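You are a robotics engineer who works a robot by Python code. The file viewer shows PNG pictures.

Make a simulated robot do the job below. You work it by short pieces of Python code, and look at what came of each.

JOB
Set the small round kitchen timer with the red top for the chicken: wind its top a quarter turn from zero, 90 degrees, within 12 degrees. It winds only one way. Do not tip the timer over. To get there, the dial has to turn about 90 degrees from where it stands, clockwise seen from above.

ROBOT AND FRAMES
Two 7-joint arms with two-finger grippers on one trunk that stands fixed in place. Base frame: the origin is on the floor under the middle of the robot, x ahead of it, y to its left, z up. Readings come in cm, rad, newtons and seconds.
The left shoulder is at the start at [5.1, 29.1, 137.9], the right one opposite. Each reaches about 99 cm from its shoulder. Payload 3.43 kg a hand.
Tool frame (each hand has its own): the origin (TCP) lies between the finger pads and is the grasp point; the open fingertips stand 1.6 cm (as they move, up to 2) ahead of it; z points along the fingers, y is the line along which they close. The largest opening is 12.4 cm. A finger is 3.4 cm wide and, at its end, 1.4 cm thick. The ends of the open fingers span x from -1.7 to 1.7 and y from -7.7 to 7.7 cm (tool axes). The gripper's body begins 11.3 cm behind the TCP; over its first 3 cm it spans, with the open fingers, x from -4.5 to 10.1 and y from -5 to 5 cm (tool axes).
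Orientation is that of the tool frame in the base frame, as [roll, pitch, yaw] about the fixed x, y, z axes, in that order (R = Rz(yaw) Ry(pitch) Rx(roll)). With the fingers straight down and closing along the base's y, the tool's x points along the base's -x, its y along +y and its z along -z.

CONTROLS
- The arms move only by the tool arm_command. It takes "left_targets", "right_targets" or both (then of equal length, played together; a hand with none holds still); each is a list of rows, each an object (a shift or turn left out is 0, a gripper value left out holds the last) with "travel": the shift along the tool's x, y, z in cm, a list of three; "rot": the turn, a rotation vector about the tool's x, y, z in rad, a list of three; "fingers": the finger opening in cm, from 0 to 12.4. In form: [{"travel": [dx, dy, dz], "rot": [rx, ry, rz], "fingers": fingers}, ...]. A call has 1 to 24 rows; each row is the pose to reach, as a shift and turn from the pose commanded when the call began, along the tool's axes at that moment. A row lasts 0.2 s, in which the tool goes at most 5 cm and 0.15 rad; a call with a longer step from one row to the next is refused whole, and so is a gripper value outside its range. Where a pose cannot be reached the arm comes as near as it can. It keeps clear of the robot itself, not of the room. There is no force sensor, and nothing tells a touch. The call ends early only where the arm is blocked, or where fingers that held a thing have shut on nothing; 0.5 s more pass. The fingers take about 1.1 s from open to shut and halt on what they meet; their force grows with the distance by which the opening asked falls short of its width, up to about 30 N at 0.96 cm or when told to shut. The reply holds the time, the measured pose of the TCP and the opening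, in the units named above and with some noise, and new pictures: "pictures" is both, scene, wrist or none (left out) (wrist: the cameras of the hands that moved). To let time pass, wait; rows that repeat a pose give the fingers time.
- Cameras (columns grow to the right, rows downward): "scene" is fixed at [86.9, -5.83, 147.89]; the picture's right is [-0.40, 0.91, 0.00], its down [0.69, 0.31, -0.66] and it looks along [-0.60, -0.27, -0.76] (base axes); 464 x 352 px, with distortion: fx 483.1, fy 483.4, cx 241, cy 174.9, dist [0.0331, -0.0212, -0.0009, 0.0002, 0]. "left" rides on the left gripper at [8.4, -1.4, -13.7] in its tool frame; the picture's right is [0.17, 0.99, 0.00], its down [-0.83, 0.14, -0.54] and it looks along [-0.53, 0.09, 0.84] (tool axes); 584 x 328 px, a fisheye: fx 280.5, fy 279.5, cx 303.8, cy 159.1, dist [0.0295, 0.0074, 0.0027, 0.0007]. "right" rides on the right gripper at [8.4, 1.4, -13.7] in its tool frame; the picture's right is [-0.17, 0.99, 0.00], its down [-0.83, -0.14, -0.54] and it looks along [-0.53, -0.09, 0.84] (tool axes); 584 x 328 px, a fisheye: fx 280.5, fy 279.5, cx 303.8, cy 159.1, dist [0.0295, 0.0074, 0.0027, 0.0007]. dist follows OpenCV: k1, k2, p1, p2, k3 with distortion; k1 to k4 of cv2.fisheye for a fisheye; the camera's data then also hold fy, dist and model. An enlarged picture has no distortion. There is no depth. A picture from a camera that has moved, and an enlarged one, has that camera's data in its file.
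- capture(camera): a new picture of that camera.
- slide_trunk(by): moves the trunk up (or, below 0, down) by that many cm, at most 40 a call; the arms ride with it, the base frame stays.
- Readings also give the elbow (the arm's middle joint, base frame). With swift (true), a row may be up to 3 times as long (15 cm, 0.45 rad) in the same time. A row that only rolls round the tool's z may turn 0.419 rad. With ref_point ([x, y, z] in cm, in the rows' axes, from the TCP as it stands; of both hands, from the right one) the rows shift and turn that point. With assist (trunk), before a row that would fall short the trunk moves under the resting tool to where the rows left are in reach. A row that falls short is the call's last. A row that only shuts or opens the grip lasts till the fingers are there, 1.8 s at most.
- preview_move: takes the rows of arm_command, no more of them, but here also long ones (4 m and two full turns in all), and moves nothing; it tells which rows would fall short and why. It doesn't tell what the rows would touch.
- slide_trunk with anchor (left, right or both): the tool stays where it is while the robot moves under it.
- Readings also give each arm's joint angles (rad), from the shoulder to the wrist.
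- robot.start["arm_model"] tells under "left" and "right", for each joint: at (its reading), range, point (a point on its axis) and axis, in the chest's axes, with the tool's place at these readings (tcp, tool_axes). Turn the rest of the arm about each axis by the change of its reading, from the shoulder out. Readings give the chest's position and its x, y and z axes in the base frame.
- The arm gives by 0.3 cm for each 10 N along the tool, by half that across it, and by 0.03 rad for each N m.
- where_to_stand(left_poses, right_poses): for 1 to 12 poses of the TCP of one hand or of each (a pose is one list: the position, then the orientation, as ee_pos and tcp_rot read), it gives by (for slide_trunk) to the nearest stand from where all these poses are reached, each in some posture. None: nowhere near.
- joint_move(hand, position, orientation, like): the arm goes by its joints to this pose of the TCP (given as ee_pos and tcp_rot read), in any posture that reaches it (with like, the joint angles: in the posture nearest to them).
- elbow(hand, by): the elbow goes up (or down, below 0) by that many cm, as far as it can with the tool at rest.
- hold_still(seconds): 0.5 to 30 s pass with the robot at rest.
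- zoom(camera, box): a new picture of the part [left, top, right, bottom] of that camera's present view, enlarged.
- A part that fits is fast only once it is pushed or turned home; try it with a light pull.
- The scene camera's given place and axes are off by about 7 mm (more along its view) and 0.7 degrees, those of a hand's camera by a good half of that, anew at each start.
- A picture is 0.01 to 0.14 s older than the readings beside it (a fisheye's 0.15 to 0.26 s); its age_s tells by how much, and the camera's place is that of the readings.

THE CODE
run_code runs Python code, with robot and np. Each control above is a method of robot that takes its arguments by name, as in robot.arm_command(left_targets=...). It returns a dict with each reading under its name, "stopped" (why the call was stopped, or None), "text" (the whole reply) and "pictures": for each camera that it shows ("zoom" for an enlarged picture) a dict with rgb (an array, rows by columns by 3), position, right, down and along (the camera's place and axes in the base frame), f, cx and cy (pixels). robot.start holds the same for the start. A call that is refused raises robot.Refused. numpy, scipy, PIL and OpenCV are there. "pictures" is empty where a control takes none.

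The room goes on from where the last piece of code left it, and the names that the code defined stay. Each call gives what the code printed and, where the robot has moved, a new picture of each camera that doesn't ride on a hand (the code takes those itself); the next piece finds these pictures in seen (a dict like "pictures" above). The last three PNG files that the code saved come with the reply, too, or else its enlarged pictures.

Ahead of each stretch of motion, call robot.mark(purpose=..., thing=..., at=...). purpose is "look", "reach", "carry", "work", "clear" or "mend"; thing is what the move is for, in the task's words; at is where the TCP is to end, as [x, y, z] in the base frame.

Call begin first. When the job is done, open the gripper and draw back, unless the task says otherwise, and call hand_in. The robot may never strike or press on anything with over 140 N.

Request:
begin()

```text
The code runs in /workdir/runs/start0.
clock: 0.0
left_ee_pos: [51.06, -5.1, 107.5]
left_tcp_rot: [3.142, -0.001, 3.139]
left_opening: 12.39
left_joint angles: [2.035, -0.119, -1.703, 1.321, -1.459, 0.164, 3.011]
left_elbow: [42.7, 21.78, 142.4]
right_ee_pos: [32.97, -44.51, 98.46]
right_tcp_rot: [-3.14, 0.0, -3.141]
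right_opening: 12.39
right_joint angles: [-0.572, 1.974, 0.436, 2.325, -1.028, -0.15, 2.543]
right_elbow: [19.57, -64.11, 145.69]
trunk travel left (down, up): [-52.7, 6.4]
chest position: [3.15, 0.04, 138.54]
chest axes: [[0.9446, 0.0, -0.3282], [0.0, 1.0, 0.0], [0.3282, 0.0, 0.9446]]
at 0 s; pictures: scene
```

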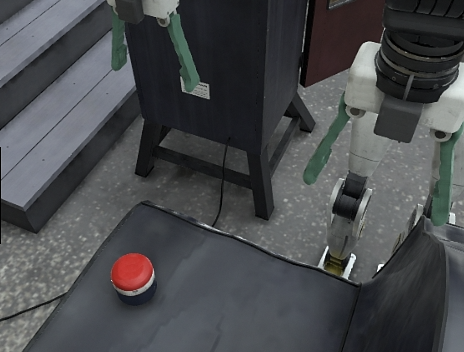

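```python
from PIL import Image
print(robot.start.keys())
print(robot.start['text'])
print(robot.start['arm_model'])
z=robot.zoom(camera='scene',box=[90,238,180,318])
print(z['text'])
Image.fromarray(z['pictures']['zoom']['rgb']).save('z.png')
for c in ['left','right']:
    r=robot.capture(camera=c)
    print(r['text'])
    p=r['pictures'][c]
    print({k:v for k,v in p.items() if k!='rgb'})
    Image.fromarray(p['rgb']).save(c+'.png')
```

```text
dict_keys(['stopped', 'text', 'clock', 'left_ee_pos', 'left_tcp_rot', 'left_opening', 'left_joint angles', 'left_elbow', 'right_ee_pos', 'right_tcp_rot', 'right_opening', 'right_joint angles', 'right_elbow', 'trunk travel left (down, up)', 'chest position', 'chest axes', 'pictures', 'arm_model'])
clock: 0.0
left_ee_pos: [51.06, -5.1, 107.5]
left_tcp_rot: [3.142, -0.001, 3.139]
left_opening: 12.39
left_joint angles: [2.035, -0.119, -1.703, 1.321, -1.459, 0.164, 3.011]
left_elbow: [42.7, 21.78, 142.4]
right_ee_pos: [32.97, -44.51, 98.46]
right_tcp_rot: [-3.14, 0.0, -3.141]
right_opening: 12.39
right_joint angles: [-0.572, 1.974, 0.436, 2.325, -1.028, -0.15, 2.543]
right_elbow: [19.57, -64.11, 145.69]
trunk travel left (down, up): [-52.7, 6.4]
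chest position: [3.15, 0.04, 138.54]
chest axes: [[0.9446, 0.0, -0.3282], [0.0, 1.0, 0.0], [0.3282, 0.0, 0.9446]]
{'left': {'at': [2.03593, -0.11833, -1.70274, 1.32191, -1.45997, 0.16319, 3.00999], 'range': [[-1.15192, 2.96706], [-0.40143, 2.56563], [-2.56563, 2.56563], [0.03491, 2.51327], [-1.46608, 1.46608], [-2.00713, 2.00713], [-3.00197, 3.00197]], 'point': [[2.0, 21.6, 0.0], [2.0, 29.1, 0.0], [12.25, 27.73, 5.14], [36.01, 21.39, 16.59], [43.6, -5.23, 16.6], [47.41, -5.06, 9.53], [49.21, -5.06, 4.34]], 'axis': [[0.0, -1.0, 0.0], [-0.4485, 0.0, 0.8938], [-0.8875, 0.1181, -0.4453], [0.4585, 0.1306, -0.8791], [-0.8714, -0.1281, -0.4735], [-0.1226, 0.9915, -0.0425], [-0.327, 0.0001, 0.945]], 'slides': [False, False, False, False, False, False, False], 'tcp': [55.42, -5.06, -13.62], 'tool_axes': [[-0.945, 0.0015, -0.327], [0.0014, 1.0, 0.0004], [0.327, -0.0001, -0.945]]}, 'right': {'at': [-0.57317, 1.97327, 0.43581, 2.32408, -1.02713, -0.14992, 2.54277], 'range': [[-1.15192, 2.96706], [-0.40143, 2.56563], [-2.56563, 2.56563], [0.03491, 2.51327], [-1.46608, 1.46608], [-2.00713, 2.00713], [-3.00197, 3.00197]], 'point': [[2.0, -21.61, 0.0], [2.0, -29.1, 0.0], [4.45, -39.72, 3.8], [13.29, -63.97, 12.13], [31.43, -45.15, 3.04], [33.1, -44.47, -4.79], [34.91, -44.47, -9.98]], 'axis': [[0.0, -1.0, 0.0], [-0.8402, 0.0, 0.5423], [0.2124, -0.9201, 0.3291], [0.0977, 0.3551, 0.9297], [0.82, -0.5581, 0.127], [0.5332, 0.8255, 0.185], [0.3283, -0.0003, -0.9446]], 'slides': [False, False, False, False, False, False, False], 'tcp': [41.15, -44.48, -27.93], 'tool_axes': [[-0.9446, 0.0008, -0.3283], [0.0009, 1.0, 0.0], [0.3283, -0.0003, -0.9446]]}}
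4.44 times; it has an f, cx and cy of its own
taken
{'position': array([ 42.68,  -6.44, 121.15]), 'right': array([-1.636e-01,  9.865e-01,  3.000e-04]), 'down': array([0.8314, 0.1377, 0.5384]), 'along': array([ 0.531 ,  0.0884, -0.8427]), 'f': 280.5, 'cx': 303.8, 'cy': 159.1, 'fy': 279.5, 'dist': array([0.0295, 0.0074, 0.0027, 0.0007]), 'model': 'fisheye', 'age_s': 0.178}
taken
{'position': array([ 24.5 , -42.96, 112.39]), 'right': array([ 0.1674,  0.9858, -0.    ]), 'down': array([ 0.831 , -0.1412,  0.538 ]), 'along': array([ 0.5305, -0.0902, -0.8429]), 'f': 280.5, 'cx': 303.8, 'cy': 159.1, 'fy': 279.5, 'dist': array([0.0295, 0.0074, 0.0027, 0.0007]), 'model': 'fisheye', 'age_s': 0.24}
at 0 s; pictures: z.png, left.png, right.png
```

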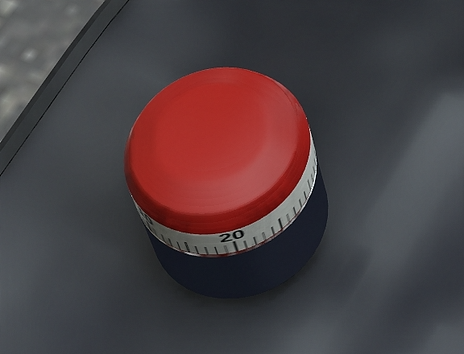

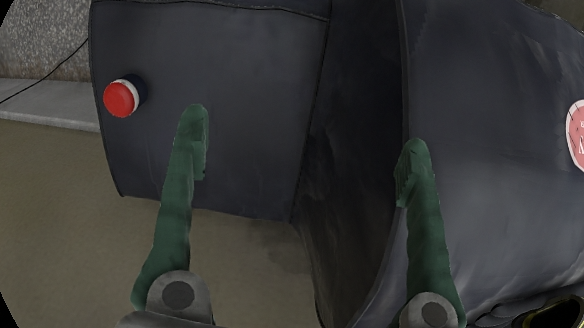

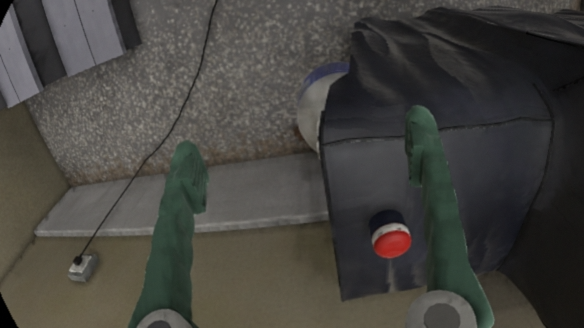

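```python
import cv2
zs=z['pictures']['zoom']
zl=robot.zoom(camera='left',box=[85,65,165,125])['pictures']['zoom']
zr=robot.zoom(camera='right',box=[350,202,430,266])['pictures']['zoom']
for n,p in [('zs',zs),('zl',zl),('zr',zr)]:
    print(n,p['rgb'].shape,{k:v for k,v in p.items() if k!='rgb'})
    im=Image.fromarray(p['rgb']); im.resize((im.width*2,im.height*2),Image.LANCZOS).save(n+'.png')
```

```text
zs (354, 464, 3) {'position': array([ 86.9 ,  -5.83, 147.89]), 'right': array([-0.4048,  0.9144,  0.    ]), 'down': array([ 0.6907,  0.3057, -0.6553]), 'along': array([-0.5992, -0.2652, -0.7554]), 'f': 2145.8, 'cx': 701.4, 'cy': -279.6, 'age_s': 0.02}
zl (584, 584, 3) {'position': array([ 42.68,  -6.44, 121.15]), 'right': array([-1.636e-01,  9.865e-01,  3.000e-04]), 'down': array([0.8314, 0.1377, 0.5384]), 'along': array([ 0.531 ,  0.0884, -0.8427]), 'f': 1258.1, 'cx': 1260.0, 'cy': 647.3, 'age_s': 0.178}
zr (584, 584, 3) {'position': array([ 24.5 , -42.96, 112.39]), 'right': array([ 0.1674,  0.9858, -0.    ]), 'down': array([ 0.831 , -0.1412,  0.538 ]), 'along': array([ 0.5305, -0.0902, -0.8429]), 'f': 1735.9, 'cx': -290.2, 'cy': -215.0, 'age_s': 0.24}
at 0 s; pictures: zs.png, zl.png, zr.png
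```

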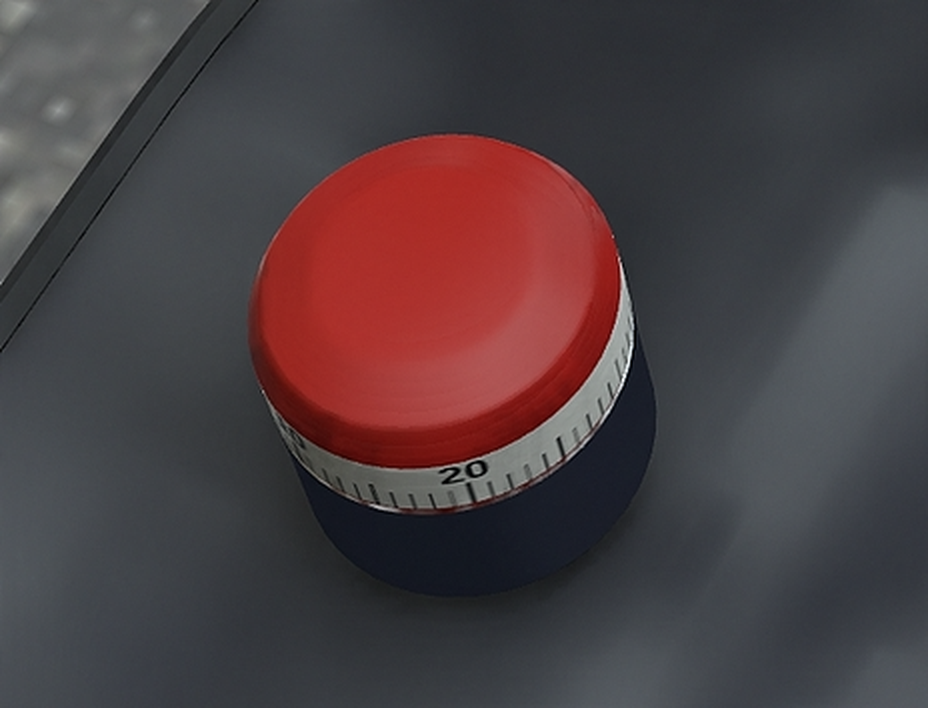

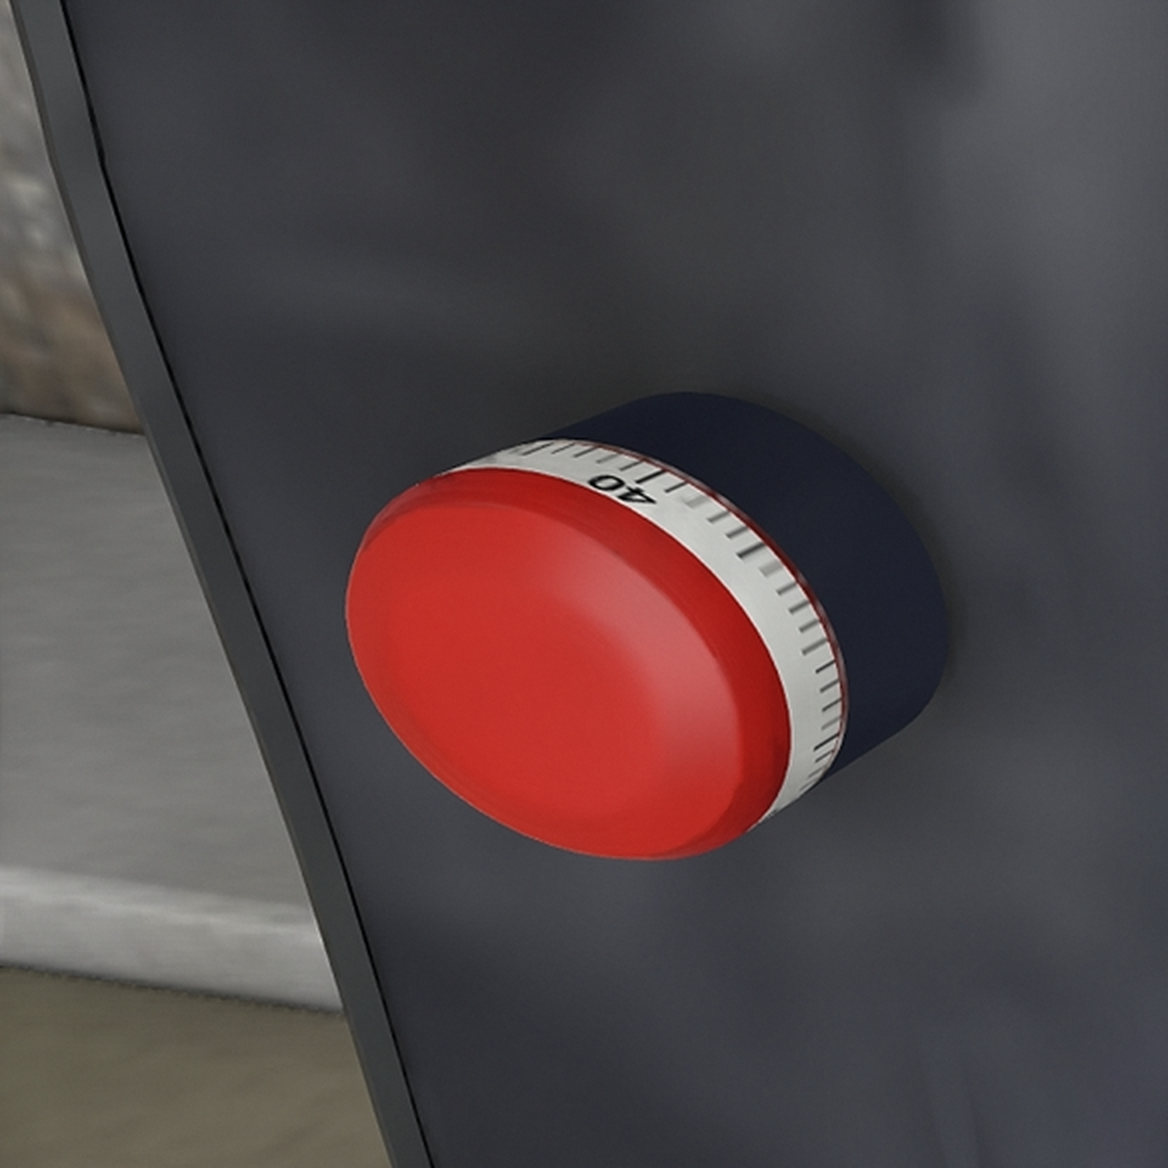

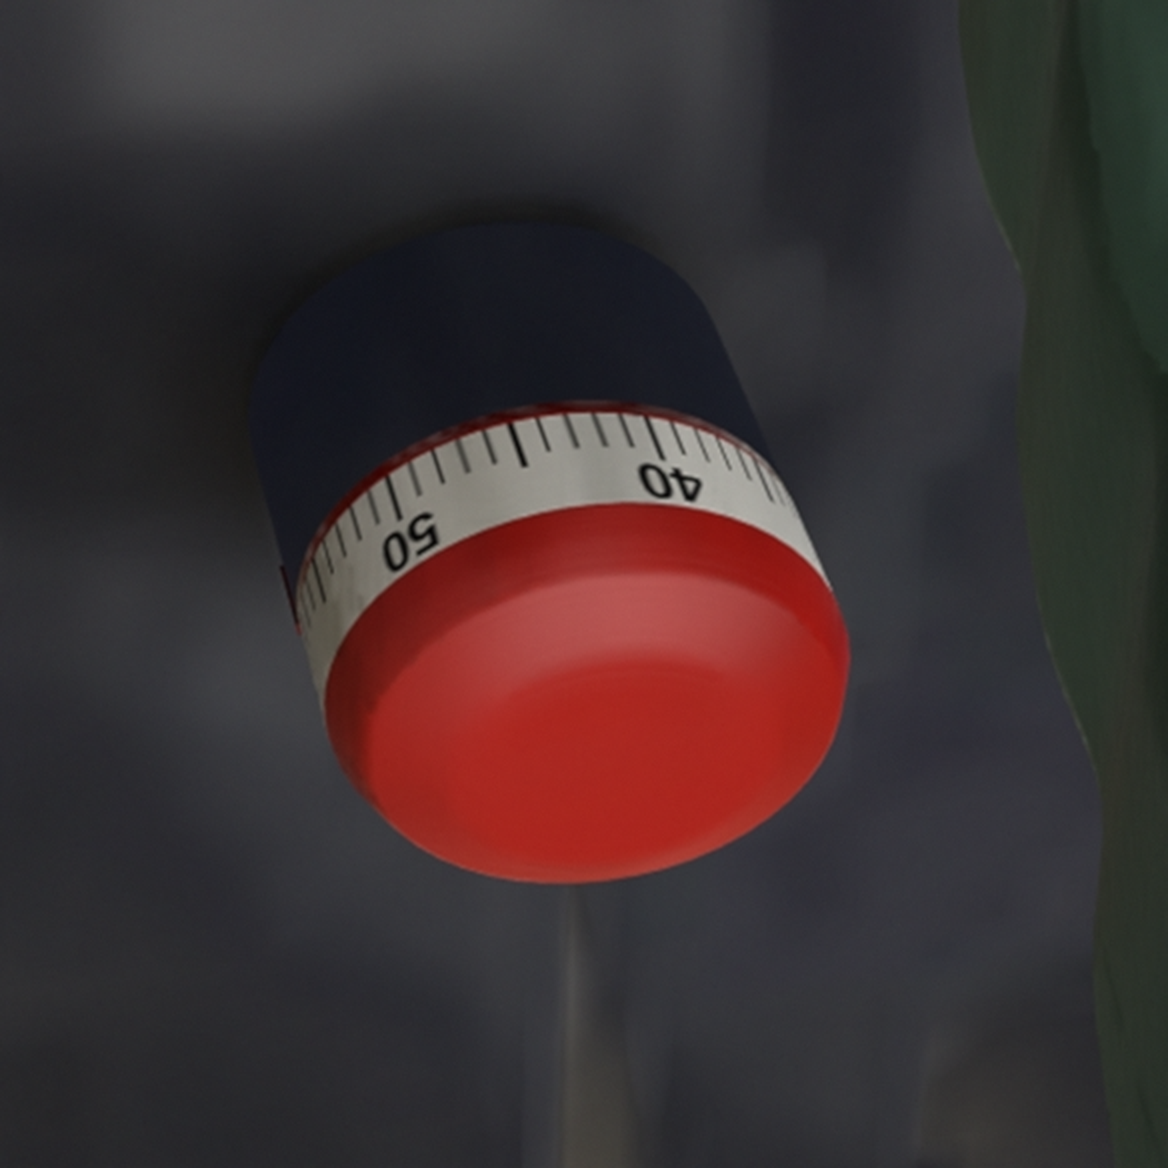

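```python
from scipy.optimize import least_squares
from scipy.spatial.transform import Rotation as Rot
def ray(p,u,v):
    d=p['along']+p['right']*(u-p['cx'])/p['f']+p['down']*(v-p['cy'])/p.get('fy',p['f'])
    return d/np.linalg.norm(d)
def proj(p,X):
    D=np.atleast_2d(X)-p['position']
    zz=D@p['along']
    return np.c_[p['cx']+p['f']*(D@p['right'])/zz,p['cy']+p.get('fy',p['f'])*(D@p['down'])/zz]
def tri(obs):
    A=np.zeros((3,3));b=np.zeros(3)
    for p,u,v in obs:
        d=ray(p,u,v);M=np.eye(3)-np.outer(d,d);A+=M;b+=M@p['position']
    X=np.linalg.solve(A,b)
    return X,[np.linalg.norm(np.cross(X-p['position'],ray(p,u,v))) for p,u,v in obs]
obs=[(zs,421/2,272/2),(zl,528/2,693/2),(zr,600/2,758/2)]
print(tri(obs)); print(tri(obs[:2]),tri(obs[1:]),tri(obs[::2]))
pts={'s':(zs,{'wt':[(265,398),(300,433),(350,458),(420,469),(480,456),(540,425),(590,375),(615,320),(619,270)],
 'wb':[(297,465),(340,494),(400,509),(470,504),(540,474),(600,418),(630,360)],
 'b':[(330,541),(370,576),(440,597),(520,587),(590,542),(640,475),(657,410)]}),
'l':(zl,{'wt':[(460,470),(510,468),(580,486),(650,522),(720,585),(770,660),(790,730),(782,795)],
 'wb':[(545,439),(600,447),(670,472),(740,519),(800,590),(837,660),(840,730)],
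 'b':[(660,395),(720,395),(790,422),(860,473),(920,548),(947,620),(940,685)]}),
'r':(zr,{'wt':[(327,690),(355,622),(420,566),(520,520),(630,502),(730,516),(800,553)],
 'wb':[(300,590),(330,530),(400,468),(500,423),(590,411),(680,422),(750,454)],
 'b':[(255,375),(290,314),(370,257),(450,229),(530,220),(620,238),(690,280)]})}
def onplane(p,u,v,zp):
    d=ray(p,u,v);return p['position']+d*(zp-p['position'][2])/d[2]
def res(x,keys='slr',off=True):
    cx,cy,r,rb,zt,zb,z0=x[:7];out=[]
    for i,k in enumerate(keys):
        p,dd=pts[k];o=x[7+2*i:9+2*i]
        for nm,zp,rr in [('wt',zt,r),('wb',zb,r),('b',z0,rb)]:
            for u,v in dd[nm]:
                X=onplane(p,u/2+o[0]*p['f'],v/2+o[1]*p['f'],zp);out.append((np.hypot(X[0]-cx,X[1]-cy)-rr)/0.04)
        out+=list(o/(0.012 if k=='s' else 0.009))
    return np.array(out)
X,_=tri(obs)
s=least_squares(res,[X[0],X[1],3.3,3.3,X[2]-1.5,X[2]-2.5,X[2]-6]+[0]*6)
print(s.x.round(3),np.abs(s.fun).max(),s.cost)
```

```text
(array([ 60.42382081, -34.74063216,  84.78512719]), [np.float64(0.7114796913968523), np.float64(0.9392203931921019), np.float64(0.37035701560621165)])
(array([ 60.28812666, -35.04841009,  84.06641891]), [np.float64(0.7658138188503897), np.float64(0.765813818850379)]) (array([ 60.66824981, -34.43759329,  84.41325127]), [np.float64(0.589653339292719), np.float64(0.5896533392927173)]) (array([ 60.41937651, -35.05361423,  85.35564619]), [np.float64(0.20152635373552646), np.float64(0.20152635373552805)])
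[ 6.0429e+01 -3.3939e+01  3.1640e+00  3.1040e+00  8.3607e+01  8.2142e+01
  7.8773e+01  1.7000e-02  1.3000e-02 -2.0000e-03  7.0000e-03  1.5000e-02
 -1.3000e-02] 2.459607657204199 28.00459862460023
at 0 s; pictures: none, as the robot has not moved
```

```python
def Rdown(az):  # fingers down, tool x at this azimuth (deg)
    return Rot.from_euler('xyz',[np.pi,0,np.radians(az)])
cmd={'p':np.array(robot.start['right_ee_pos'],float),'R':Rot.from_euler('xyz',robot.start['right_tcp_rot'])}
def rows_for(poses):
    out=[]
    for p,R,g in poses:
        r={'travel':[float(a) for a in cmd['R'].inv().apply(np.array(p)-cmd['p'])],'rot':[float(a) for a in (cmd['R'].inv()*R).as_rotvec()]}
        if g is not None:r['fingers']=float(g)
        out.append(r)
    return out
def go(poses,**k):
    r=robot.arm_command(right_targets=rows_for(poses),**k)
    cmd['p']=np.array(poses[-1][0],float);cmd['R']=poses[-1][1]
    print(r['text']);return r
def ease(n,a=0.25):
    t=(np.arange(n)+.5)/n;v=np.minimum(1,np.minimum(t,1-t)/a);return np.cumsum(v)/v.sum()
H=np.array([60.4,-34.4,91.5])
appr=[(cmd['p']+(H-cmd['p'])*np.array([s,s,s*s]),Rdown(180+135*s),12.4-2.4*s) for s in ease(21,0.2)]
print(robot.preview_move(right_targets=rows_for(appr+[([60.4,-34.4,84.4],Rdown(315),None),([60.4,-34.4,84.4],Rdown(270),None),([60.4,-34.4,84.4],Rdown(225),None)]))['text'])
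```

```text
right hand would fall short: row 20, 21, 22, 23, 24 (row 20: joint 1, 2 at its end (1 is at the shoulder); short by 0.9 cm and 0.052 rad; another posture of the arm reaches the last pose; with assist the robot looks for a place from which the rows are in reach)
at 0 s; pictures: scene
```

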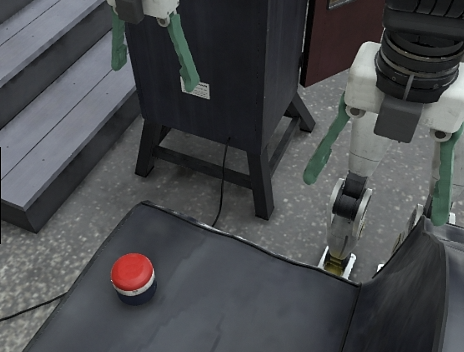

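```python
AM=robot.start['arm_model']
Cp=np.array(robot.start['chest position']);CR=np.array(robot.start['chest axes']).T
def fk(h,q,allp=False):
    m=AM[h];R=np.eye(3);t=np.zeros(3);P=[]
    for i in range(7):
        a=np.array(m['axis'][i]);a/=np.linalg.norm(a);p=np.array(m['point'][i])
        P.append(Cp+CR@(R@p+t))
        Ri=Rot.from_rotvec(a*(q[i]-m['at'][i])).as_matrix()
        t=t+R@(p-Ri@p);R=R@Ri
    pos=Cp+CR@(R@np.array(m['tcp'])+t);Ro=CR@R@np.array(m['tool_axes']).T
    return (pos,Ro,np.array(P)) if allp else (pos,Ro)
print(fk('right',AM['right']['at'],True))
def ik(h,p,R,q0,w=0.02):
    lo,hi=np.array(AM[h]['range']).T
    def f(q):
        a,b=fk(h,q);return np.r_[(a-p)/10,(Rot.from_matrix(b)*R.inv()).as_rotvec()*3,w*(q-q0)]
    s=least_squares(f,np.clip(q0,lo+.051,hi-.051),bounds=(lo+.05,hi-.05));return s.x,np.linalg.norm(s.fun[:6])
rng=np.random.default_rng(0)
G=np.array([60.4,-34.4,84.4])
for h in ['right','left']:
    lo,hi=np.array(AM[h]['range']).T
    print(h,ik(h,G,Rdown(315),np.array(AM[h]['at'])))
    for i in range(14):
        q,e=ik(h,G,Rdown(315),rng.uniform(lo,hi),0.003)
        if e<0.005:print(q.round(2),fk(h,q,True)[2][3].round(0))
print(robot.where_to_stand(right_poses=[list(H)+[np.pi,0,np.radians(-45)],list(G)+[np.pi,0,np.radians(-45)],list(G)+[np.pi,0,np.radians(-135)]])['text'])
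```

```text
(array([ 32.853664, -44.44    ,  98.651892]), array([[-1.00001722e+00,  8.50140000e-04,  9.44600000e-05],
       [ 8.00000000e-04,  1.00000000e+00, -3.00000000e-04],
       [-9.44600000e-05, -2.95380000e-04, -1.00001722e+00]]), array([[  5.0392  , -21.57    , 137.8836  ],
       [  5.0392  , -29.06    , 137.8836  ],
       [  8.60063 , -39.68    , 140.66899 ],
       [ 19.6848  , -63.93    , 145.63622 ],
       [ 33.836506, -45.11    , 131.096258],
       [ 32.844182, -44.43    , 123.151946],
       [ 32.85055 , -44.43    , 117.65543 ]]))
right (array([-1.10192   ,  2.51563   ,  0.67543234,  1.53345642, -0.64085516,
        0.10915799,  0.14373817]), np.float64(0.6447495580580935))
[ 0.83  0.01  0.25  1.27 -0.52 -1.78 -2.07] [ 26. -30. 105.]
[ 1.37  0.53 -1.15  1.   -1.42 -0.45 -0.44] [ 36. -46. 121.]
[ 1.42  0.54 -1.27  1.02 -1.37 -0.37 -0.4 ] [ 36. -46. 123.]
[ 0.8   0.06  0.02  1.3   0.22 -1.77 -2.61] [ 25. -31. 105.]
[ 1.5   0.55 -1.47  1.06 -1.3  -0.24 -0.33] [ 37. -47. 125.]
[ 1.69 -0.35  1.91  1.13  1.12 -0.01  1.55] [ 41. -19. 129.]
left (array([ 0.76557029, -0.35143   , -0.8760768 ,  1.16214531,  0.20862453,
       -1.32532513,  2.95197   ]), np.float64(2.1931021990728135))
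by: -10.0
at 0 s; pictures: scene
```

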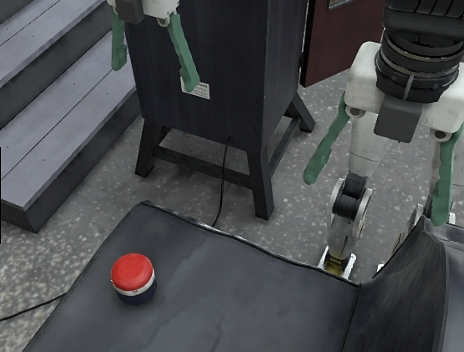

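```python
q0=np.array(AM['right']['at'])
H=np.array([60.4,-34.4,92.5])
for seed in [[1.4,.55,-1.25,1.05,-1.37,-.4,-.4],[1.55,.55,-1.6,1.06,-1.3,-.2,-.3],[1.7,.5,-2.0,1.1,-1.1,0,-.2],[1.9,.35,-2.5,1.1,-.7,0.3,-.0]]:
    for P in [H,G]:
        q,e=ik('right',P,Rdown(315),np.array(seed),0.003);print(P[2],q.round(2),round(e,4),fk('right',q,True)[2][3].round(0))
qH,_=ik('right',H,Rdown(315),np.array([1.7,.5,-2.0,1.1,-1.1,0,-.2]),0.003)
for s in np.linspace(0,1,11):
    p,R,P=fk('right',q0+(qH-q0)*s,True);print(round(s,1),p.round(1),R[:,2].round(2),P[3].round(0))
for P in [H,G]:
  for az in [-45,-90,-135]:
    print(P,az,robot.where_to_stand(right_poses=[list(P)+[np.pi,0,np.radians(az)]])['text'])
```

```text
92.5 [ 1.65  0.62 -1.51  1.23 -1.42 -0.17 -0.19] 0.0 [ 37. -49. 130.]
84.4 [ 1.41  0.54 -1.25  1.02 -1.38 -0.38 -0.41] 0.0 [ 36. -46. 122.]
92.5 [ 1.65  0.62 -1.52  1.23 -1.41 -0.16 -0.19] 0.0 [ 37. -49. 130.]
84.4 [ 1.54  0.55 -1.57  1.07 -1.26 -0.18 -0.29] 0.0 [ 37. -47. 126.]
92.5 [ 1.84  0.6  -1.9   1.3  -1.2   0.05 -0.07] 0.0 [ 38. -48. 135.]
84.4 [ 1.71  0.53 -1.94  1.14 -1.08  0.03 -0.14] 0.0 [ 39. -46. 130.]
92.5 [ 2.09  0.47 -2.44  1.39 -0.82  0.29  0.17] 0.0 [ 40. -45. 142.]
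84.4 [ 1.91  0.42 -2.44  1.23 -0.73  0.26  0.14] 0.0 [ 41. -43. 136.]
0.0 [ 32.9 -44.4  98.7] [ 0. -0. -1.] [ 20. -64. 146.]
0.1 [ 33.2 -50.5  98.2] [ 0.02 -0.   -1.  ] [ 14. -66. 144.]
0.2 [ 32.6 -53.7  96.1] [ 0.03  0.04 -1.  ] [ 10. -67. 141.]
0.3 [ 32.4 -53.6  92.7] [ 0.04  0.13 -0.99] [  8. -68. 136.]
0.4 [ 33.4 -50.8  88.9] [ 0.03  0.23 -0.97] [  8. -67. 131.]
0.5 [ 35.6 -46.1  85.7] [ 0.01  0.32 -0.95] [ 11. -65. 126.]
0.6 [ 38.9 -40.7  83.8] [-0.03  0.38 -0.93] [ 16. -63. 123.]
0.7 [ 42.9 -35.9  83.2] [-0.07  0.38 -0.92] [ 22. -60. 122.]
0.8 [ 47.6 -32.9  84.2] [-0.1   0.31 -0.94] [ 28. -57. 124.]
0.9 [ 53.4 -32.4  87. ] [-0.08  0.18 -0.98] [ 34. -53. 128.]
1.0 [ 60.4 -34.4  92.5] [ 0.  0. -1.] [ 38. -48. 135.]
[ 60.4 -34.4  92.5] -45 by: 0.0
[ 60.4 -34.4  92.5] -90 by: 0.0
[ 60.4 -34.4  92.5] -135 by: 0.0
[ 60.4 -34.4  84.4] -45 by: -10.0
[ 60.4 -34.4  84.4] -90 by: -10.0
[ 60.4 -34.4  84.4] -135 by: -10.0
at 0 s; pictures: scene
```

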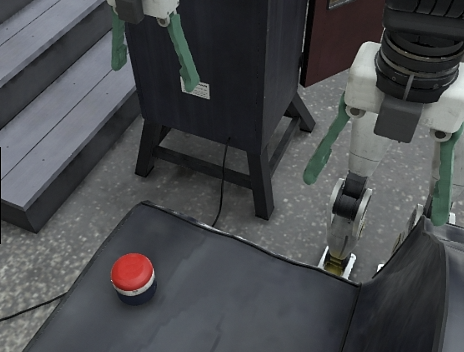

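```python
H=np.array([60.4,-34.4,94.5])
qH,e=ik('right',H,Rdown(315),np.array([1.8,.55,-2.0,1.3,-1.15,0.05,-.1]),0.003);print(qH,e)
robot.mark(purpose='reach',thing='kitchen timer with the red top',at=[float(a) for a in H])
try:
    r=robot.joint_move(hand='right',position=[float(a) for a in H],orientation=[np.pi,0,float(np.radians(-45))],like=[float(a) for a in qH])
    print(r['text'])
    cmd={'p':H.copy(),'R':Rdown(315)}
    c=robot.capture(camera='right')['pictures']['right'];Image.fromarray(c['rgb']).save('right.png')
except robot.Refused as e:print('refused',e)
```

```text
[ 1.90156931  0.60338265 -1.94512065  1.33594617 -1.20312313  0.08279806
 -0.03686028] 6.122941725897633e-07
clock: 8.3
left_ee_pos: [51.05, -5.1, 107.51]
left_tcp_rot: [3.142, -0.001, 3.139]
left_opening: 12.39
left_joint angles: [2.037, -0.119, -1.703, 1.323, -1.459, 0.164, 3.011]
left_elbow: [42.78, 21.38, 142.25]
right_ee_pos: [60.38, -34.35, 94.42]
right_tcp_rot: [-3.141, -0.002, -0.785]
right_opening: 12.39
right_joint angles: [1.915, 0.6, -1.97, 1.344, -1.187, 0.091, -0.024]
right_elbow: [38.3, -48.53, 136.87]
trunk travel left (down, up): [-52.7, 6.4]
chest position: [3.15, 0.05, 138.52]
chest axes: [[0.9445, -0.0001, -0.3285], [0.0, 1.0, -0.0001], [0.3285, 0.0, 0.9445]]
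at 8 s; pictures: scene, right.png
```

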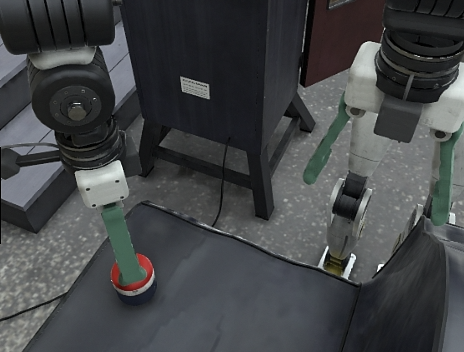

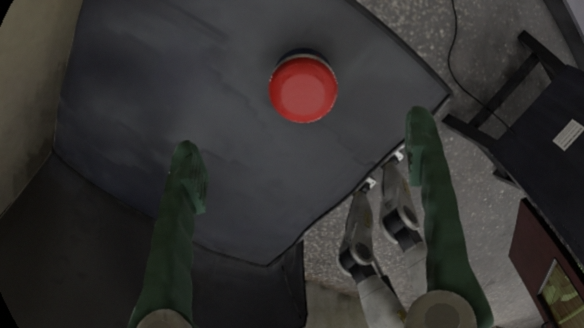

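```python
def zoom(cam,box,name,gain=1):
    p=robot.zoom(camera=cam,box=box)['pictures']['zoom']
    a=(255*(p['rgb']/255.)**(1/gain)).astype(np.uint8)
    im=Image.fromarray(a); im.resize((im.width*2,im.height*2),Image.LANCZOS).save(name+'.png')
    print(name,{k:v for k,v in p.items() if k!='rgb'})
    return p
zr2=zoom('right',[253,35,353,135],'zr2',1.4)
zs2=zoom('scene',[70,190,200,320],'zs2',1.2)
cl=robot.capture(camera='left')['pictures']['left'];Image.fromarray(cl['rgb']).resize((1168,656),Image.LANCZOS).save('left.png')
```

```text
zr2 {'position': array([ 65.3 , -41.31, 108.25]), 'right': array([-0.8145, -0.5802, -0.0009]), 'down': array([-0.4898,  0.6868,  0.5372]), 'along': array([-0.3111,  0.4379, -0.8434]), 'f': 1492.2, 'cx': 296.5, 'cy': 712.5, 'age_s': 0.24}
zs2 {'position': array([ 86.9 ,  -5.83, 147.89]), 'right': array([-0.4048,  0.9144,  0.    ]), 'down': array([ 0.6907,  0.3057, -0.6553]), 'along': array([-0.5992, -0.2652, -0.7554]), 'f': 1321.4, 'cx': 520.9, 'cy': -41.5, 'age_s': 0.02}
at 8 s; pictures: zr2.png, zs2.png, left.png
```

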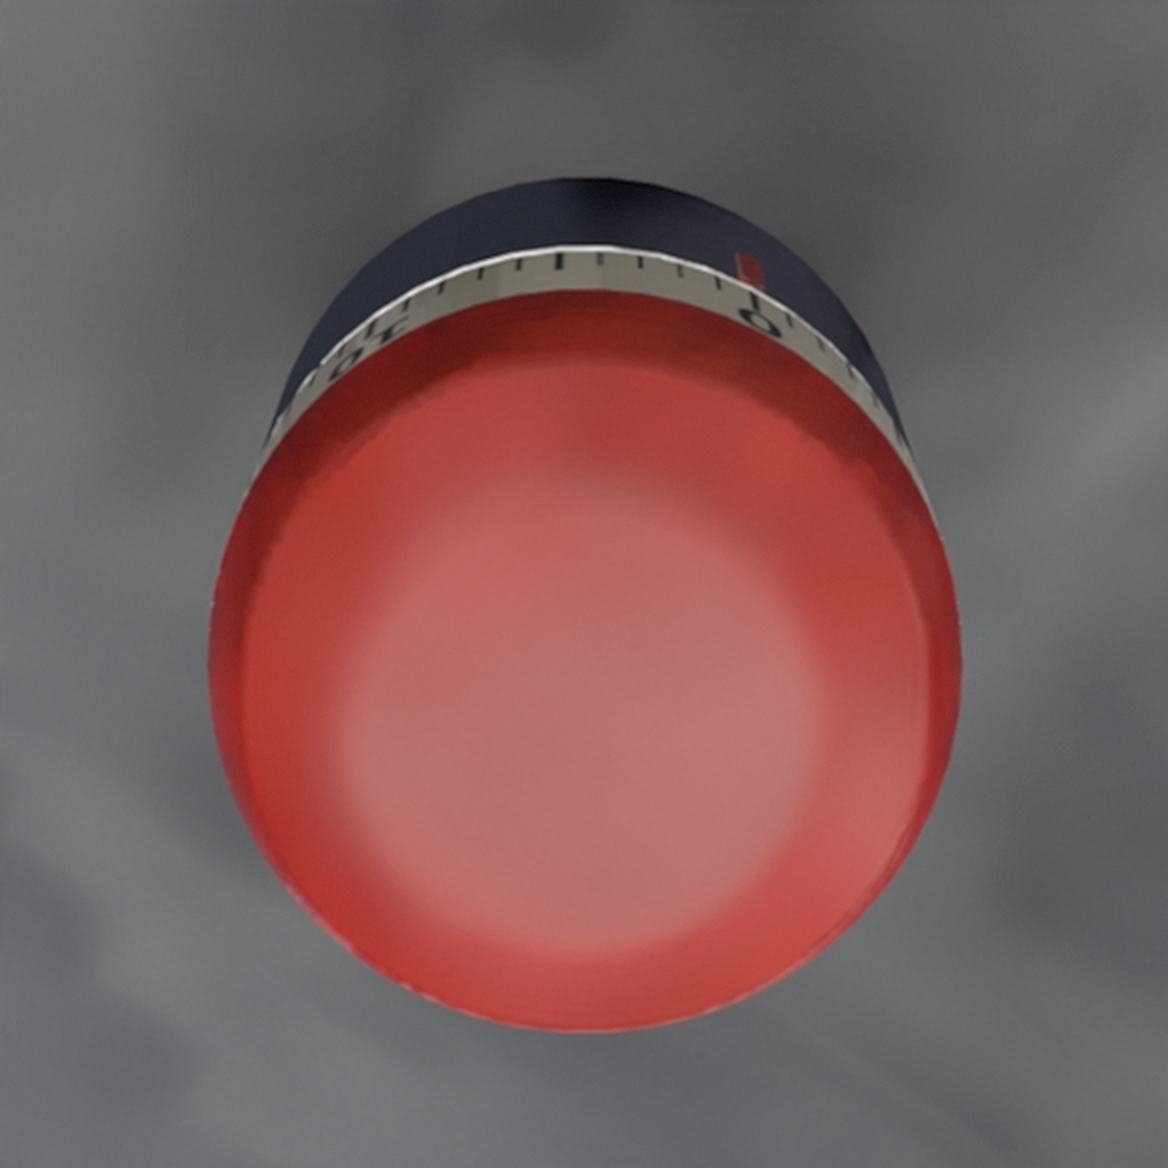

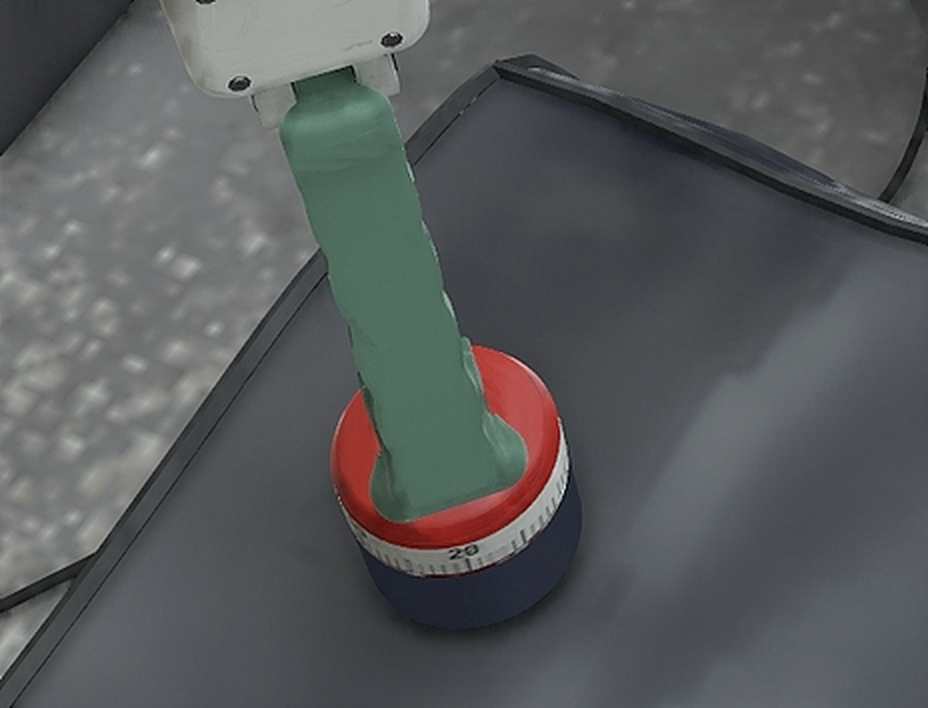

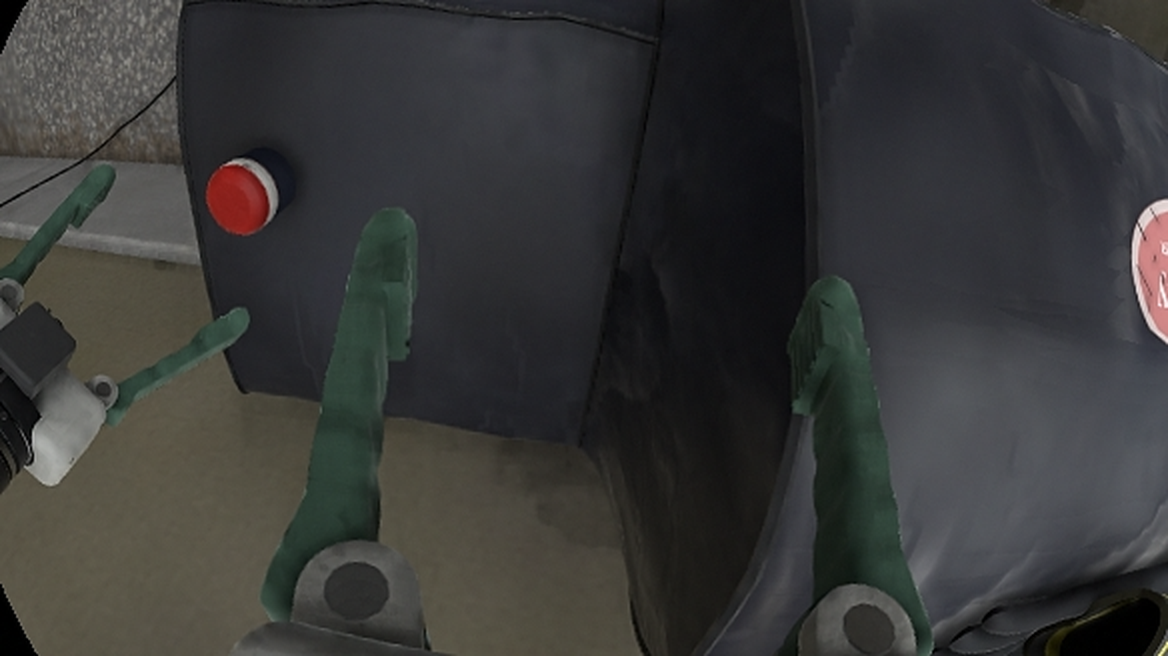

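```python
pts['r2']=(zr2,{'wt':[(258,478),(320,392),(420,324),(500,298),(590,289),(680,303),(790,352),(870,423),(920,495)],
 'wb':[(300,384),(380,310),(480,263),(590,249),(700,268),(800,319),(870,390)],
 'b':[(330,305),(400,237),(490,192),(590,178),(690,194),(780,241),(850,317)]})
ticks={'s':[(20,474,503),(25,567,461),(15,378,505)],'l':[(40,671,472),(35,762,543)],'r':[(40,647,416),(45,513,423),(50,387,475)],'r2':[(0,751,292),(5,558,253)]}
def corr(p,e):
    B=np.c_[p['right'],p['down'],p['along']];B2=B@Rot.from_rotvec(e[3:]).as_matrix()
    q=dict(p);q['position']=p['position']+B@e[:3];q['right'],q['down'],q['along']=B2.T;return q
def res2(x):
    cx,cy,r,rb,zt,zb,z0,a0=x[:8];out=[];E={k:x[8+6*i:14+6*i] for i,k in enumerate('slr')}
    for j,(k,(p,dd)) in enumerate(pts.items()):
        n=x[26+6*j:32+6*j];p=corr(corr(p,E[k[0]]),n);out+=list(n[:3]/0.03)+list(n[3:]/0.001)
        for nm,zp,rr in [('wt',zt,r),('wb',zb,r),('b',z0,rb)]:
            for u,v in dd.get(nm,[]):
                X=onplane(p,u/2,v/2,zp);out.append((np.hypot(X[0]-cx,X[1]-cy)-rr)/0.03)
        for m,u,v in ticks.get(k,[]):
            X=onplane(p,u/2,v/2,zb);a=np.radians(a0+6*m);out+=list((X[:2]-[cx+r*np.cos(a),cy+r*np.sin(a)])/0.04)
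    for k in 'slr':
        f=1 if k=='s' else .55
        out+=list(E[k][:3]/(0.5*f))+list(E[k][3:]/(0.009*f))
    return np.array(out)
s=least_squares(res2,[60.4,-34.4,3.15,3.15,83.6,82.1,78.8,283]+[0]*(18+6*len(pts)))
print(s.x[:26].round(3),np.abs(s.fun).max(),s.cost);print(np.sqrt(np.diag(np.linalg.inv(s.jac.T@s.jac)))[:8].round(2))
G=np.array([s.x[0],s.x[1],84.0])
print(robot.preview_move(right_targets=rows_for([(G,Rdown(315),None),(G,Rdown(270),None),(G,Rdown(215),None)]))['text'])
```

```text
[ 6.05340e+01 -3.45930e+01  3.13100e+00  3.10300e+00  8.37180e+01
  8.22660e+01  7.89800e+01  2.79478e+02  4.70000e-02  1.71000e-01
 -2.96000e-01 -6.00000e-03  9.00000e-03  1.00000e-03 -4.60000e-01
  3.36000e-01 -3.33000e-01 -0.00000e+00 -2.00000e-03 -3.00000e-03
  8.20000e-02 -1.88000e-01  4.67000e-01 -2.00000e-03  1.00000e-03
 -2.00000e-03] 2.4906054307976433 41.49353446879888
[0.13 0.07 0.02 0.03 0.34 0.35 0.37 0.31]
every row is in reach
at 8 s; pictures: scene
```

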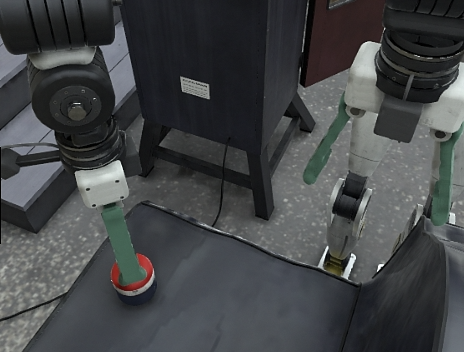

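```python
G=np.array([60.53,-34.6,85.0])
robot.mark(purpose='reach',thing='red top of the kitchen timer',at=[float(a) for a in G])
p0=cmd['p'].copy()
r=go([(p0+(G-p0)*s_,Rdown(315),max(7.6,12.4-0.8*(i+1))) for i,s_ in enumerate(ease(7,0.35))])
c=robot.capture(camera='right')['pictures']['right']
zr3=zoom('right',[213,50,393,230],'zr3',1.4)
zs3=zoom('scene',[90,238,180,318],'zs3',1.2)
zl3=zoom('left',[85,65,165,125],'zl3',1.2)
```

```text
clock: 10.2
left_ee_pos: [51.06, -5.1, 107.52]
left_tcp_rot: [3.142, -0.001, 3.139]
left_opening: 12.39
left_joint angles: [2.033, -0.119, -1.705, 1.319, -1.457, 0.162, 3.009]
left_elbow: [42.67, 21.34, 142.21]
right_ee_pos: [60.46, -34.42, 85.16]
right_tcp_rot: [-3.14, -0.001, -0.787]
right_opening: 7.65
right_joint angles: [1.749, 0.525, -2.014, 1.169, -1.037, 0.07, -0.091]
right_elbow: [39.4, -46.14, 131.35]
right joints allow a turn about the tool's z of: [3.316, -3.142]
trunk travel left (down, up): [-52.7, 6.4]
chest position: [3.25, -0.04, 138.61]
chest axes: [[0.9454, 0.0, -0.3258], [0.0, 1.0, 0.0], [0.3258, 0.0, 0.9454]]
zr3 {'position': array([ 65.41, -41.24,  98.88]), 'right': array([-0.8154, -0.5788, -0.0025]), 'down': array([-0.4886,  0.6861,  0.5391]), 'along': array([-0.3103,  0.4408, -0.8423]), 'f': 839.6, 'cx': 294.6, 'cy': 357.3, 'age_s': 0.229}
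zs3 {'position': array([ 86.9 ,  -5.83, 147.89]), 'right': array([-0.4048,  0.9144,  0.    ]), 'down': array([ 0.6907,  0.3057, -0.6553]), 'along': array([-0.5992, -0.2652, -0.7554]), 'f': 2145.8, 'cx': 701.4, 'cy': -279.6, 'age_s': 0.042}
zl3 {'position': array([ 42.67,  -6.44, 121.16]), 'right': array([-1.636e-01,  9.865e-01,  3.000e-04]), 'down': array([0.8313, 0.1377, 0.5385]), 'along': array([ 0.5312,  0.0883, -0.8426]), 'f': 1258.1, 'cx': 1260.0, 'cy': 647.3, 'age_s': 0.167}
at 10 s; pictures: scene, zr3.png, zs3.png, zl3.png
```

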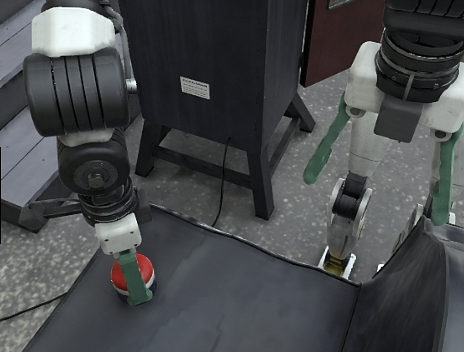

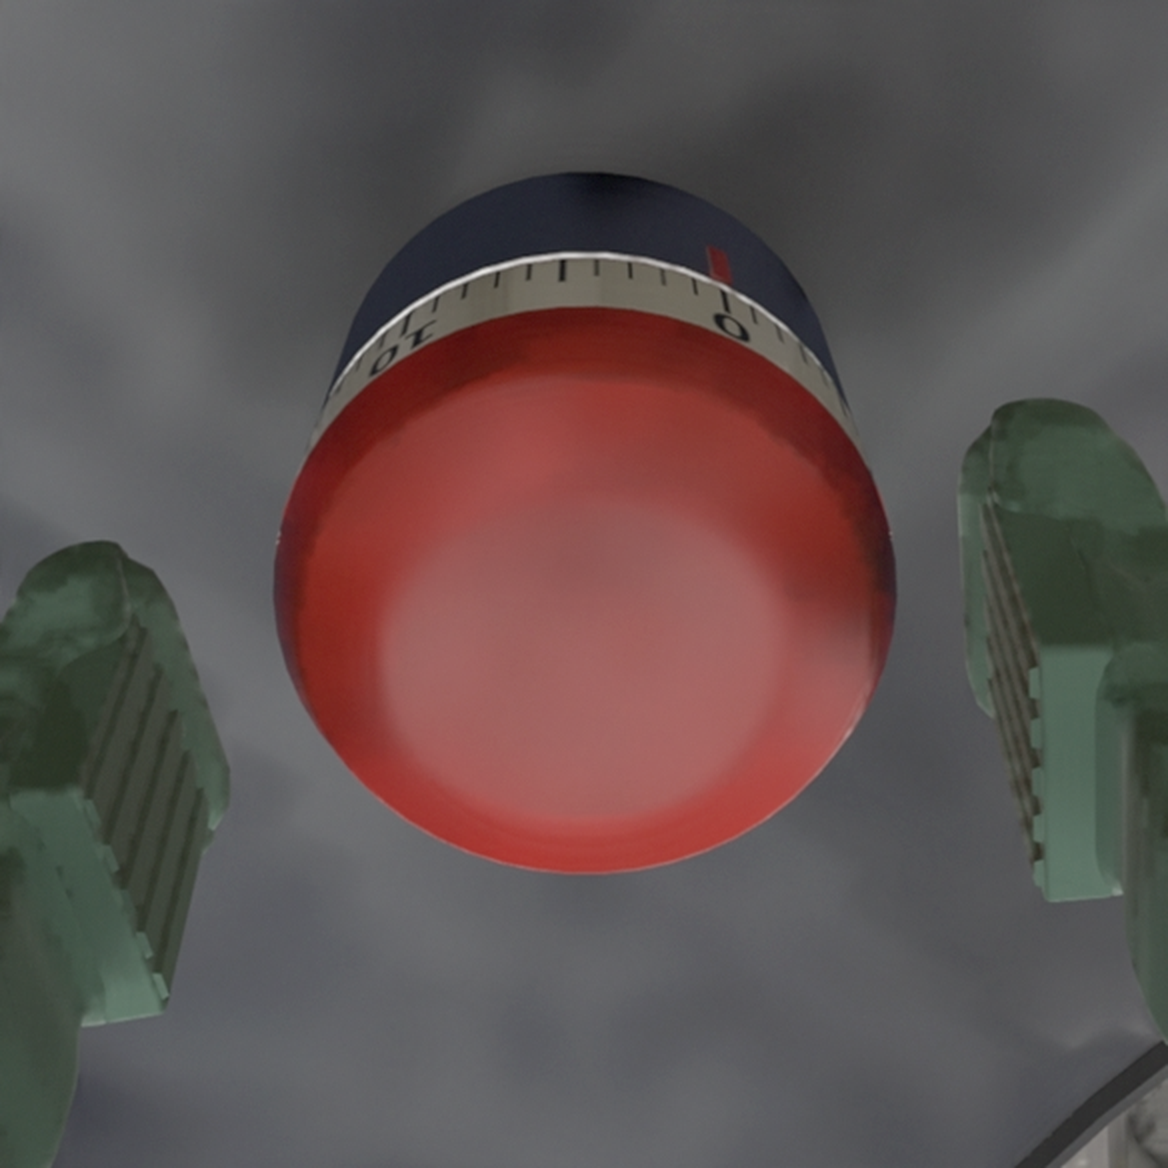

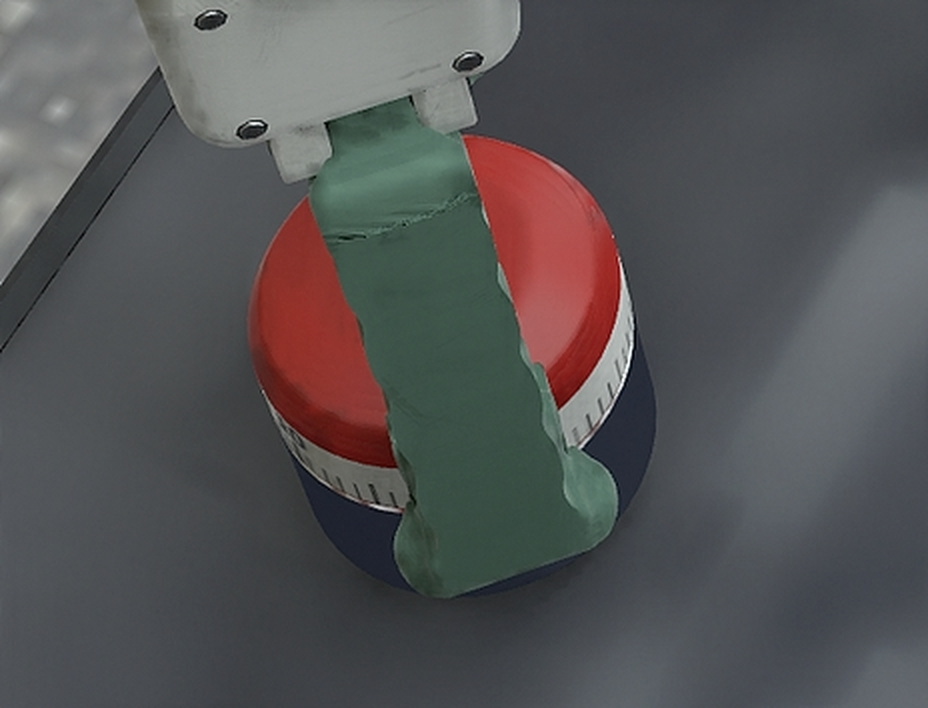

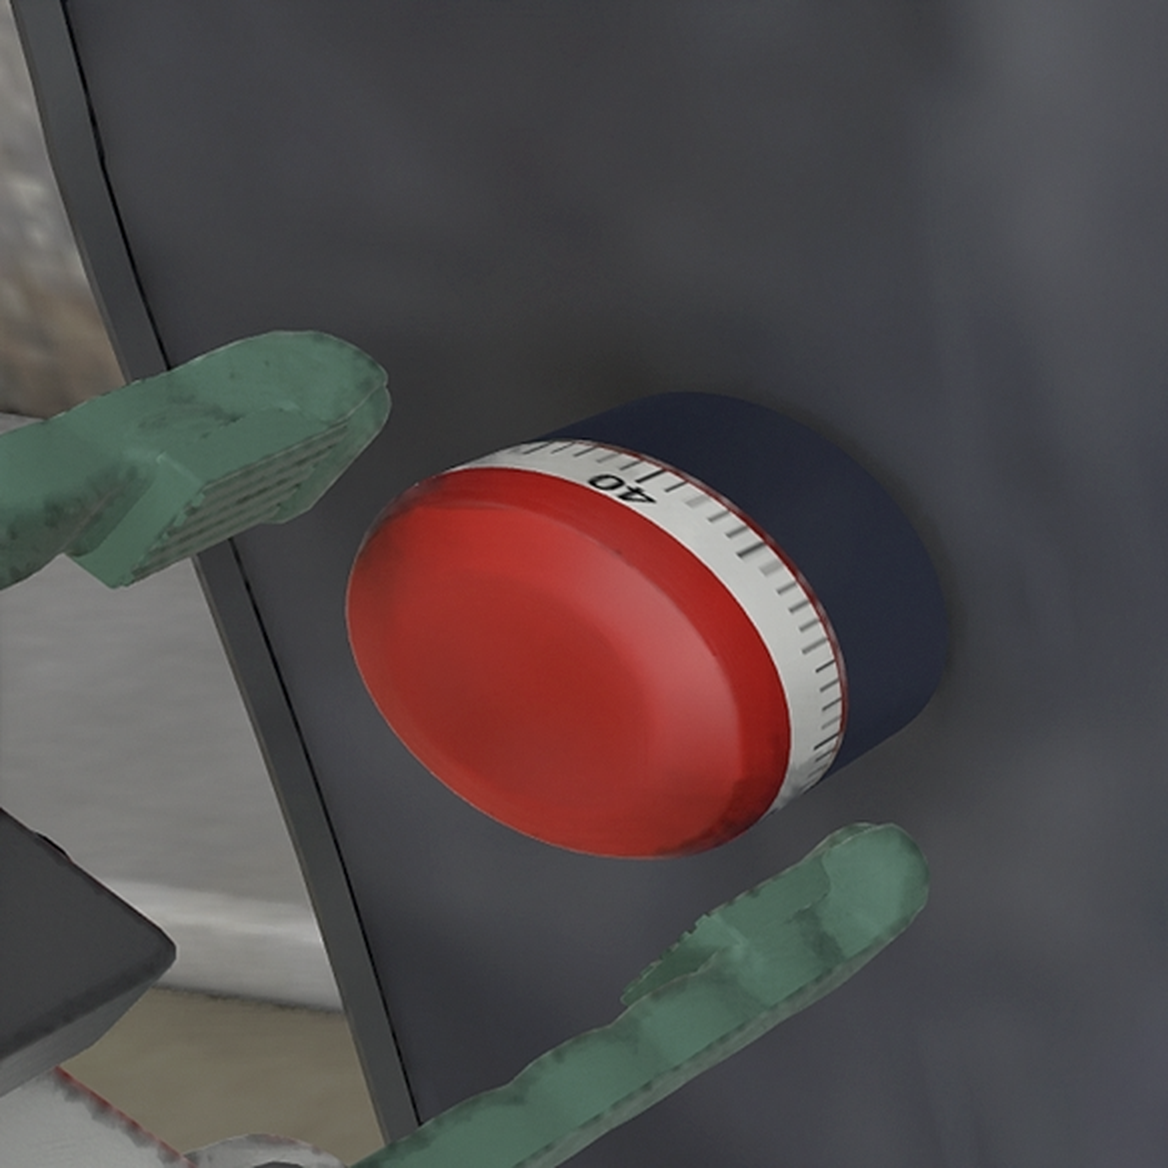

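```python
pts['r3']=(zr3,{'wt':[(312,450),(360,392),(440,340),(520,314),(590,307),(680,321),(760,355),(830,412)],
 'wb':[(340,381),(400,318),(480,274),(590,255),(680,271),(760,309),(825,372)],
 'b':[(375,283),(430,225),(510,184),(590,172),(680,190),(750,232),(805,293)]})
ticks['r3']=[(0,723,289),(5,563,258),(10,408,313)]
s=least_squares(res2,list(s.x)+[0]*(26+6*len(pts)-len(s.x)))
print(s.x[:26].round(3),np.abs(s.fun).max(),s.cost);print(np.sqrt(np.diag(np.linalg.inv(s.jac.T@s.jac)))[:8].round(2))
E={k:s.x[8+6*i:14+6*i] for i,k in enumerate('slr')}
R3=corr(zr3,E['r']);L3=corr(zl3,E['l']);S3=corr(zs3,E['s'])
Rm=Rot.from_euler('xyz',r['right_tcp_rot']);pm=np.array(r['right_ee_pos'])
# overlay: fingertip end lines, tool frame
for nm,p in [('o_r',R3),('o_l',L3),('o_s',S3)]:
    im=cv2.resize(p['rgb'],None,fx=2,fy=2)
    for sy in (1,-1):
        for zz,col in [(1.9,(255,255,0)),(0,(0,255,255))]:
            q=proj(p,pm+Rm.apply([[-1.7,sy*3.83,zz],[1.7,sy*3.83,zz],[1.7,sy*5.3,zz],[-1.7,sy*5.3,zz]]))*2
            cv2.polylines(im,[q.astype(np.int32)],True,col,1)
    Image.fromarray(im).save(nm+'.png')
print('timer axis in tool',Rm.inv().apply(np.r_[s.x[:2],s.x[5]]-pm))
```

```text
[ 6.05730e+01 -3.45630e+01  3.13800e+00  3.09700e+00  8.36580e+01
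  8.22010e+01  7.88910e+01  2.79569e+02  8.80000e-02  2.41000e-01
 -3.04000e-01 -6.00000e-03  8.00000e-03  1.00000e-03 -4.36000e-01
  3.30000e-01 -3.11000e-01 -0.00000e+00 -2.00000e-03 -3.00000e-03
  1.28000e-01 -2.28000e-01  3.92000e-01 -2.00000e-03 -1.00000e-03
 -3.00000e-03] 2.606833507067563 47.487915156795026
[0.11 0.07 0.02 0.02 0.28 0.29 0.3  0.29]
timer axis in tool [0.17827395 0.02578026 2.95918267]
at 10 s; pictures: o_r.png, o_l.png, o_s.png
```

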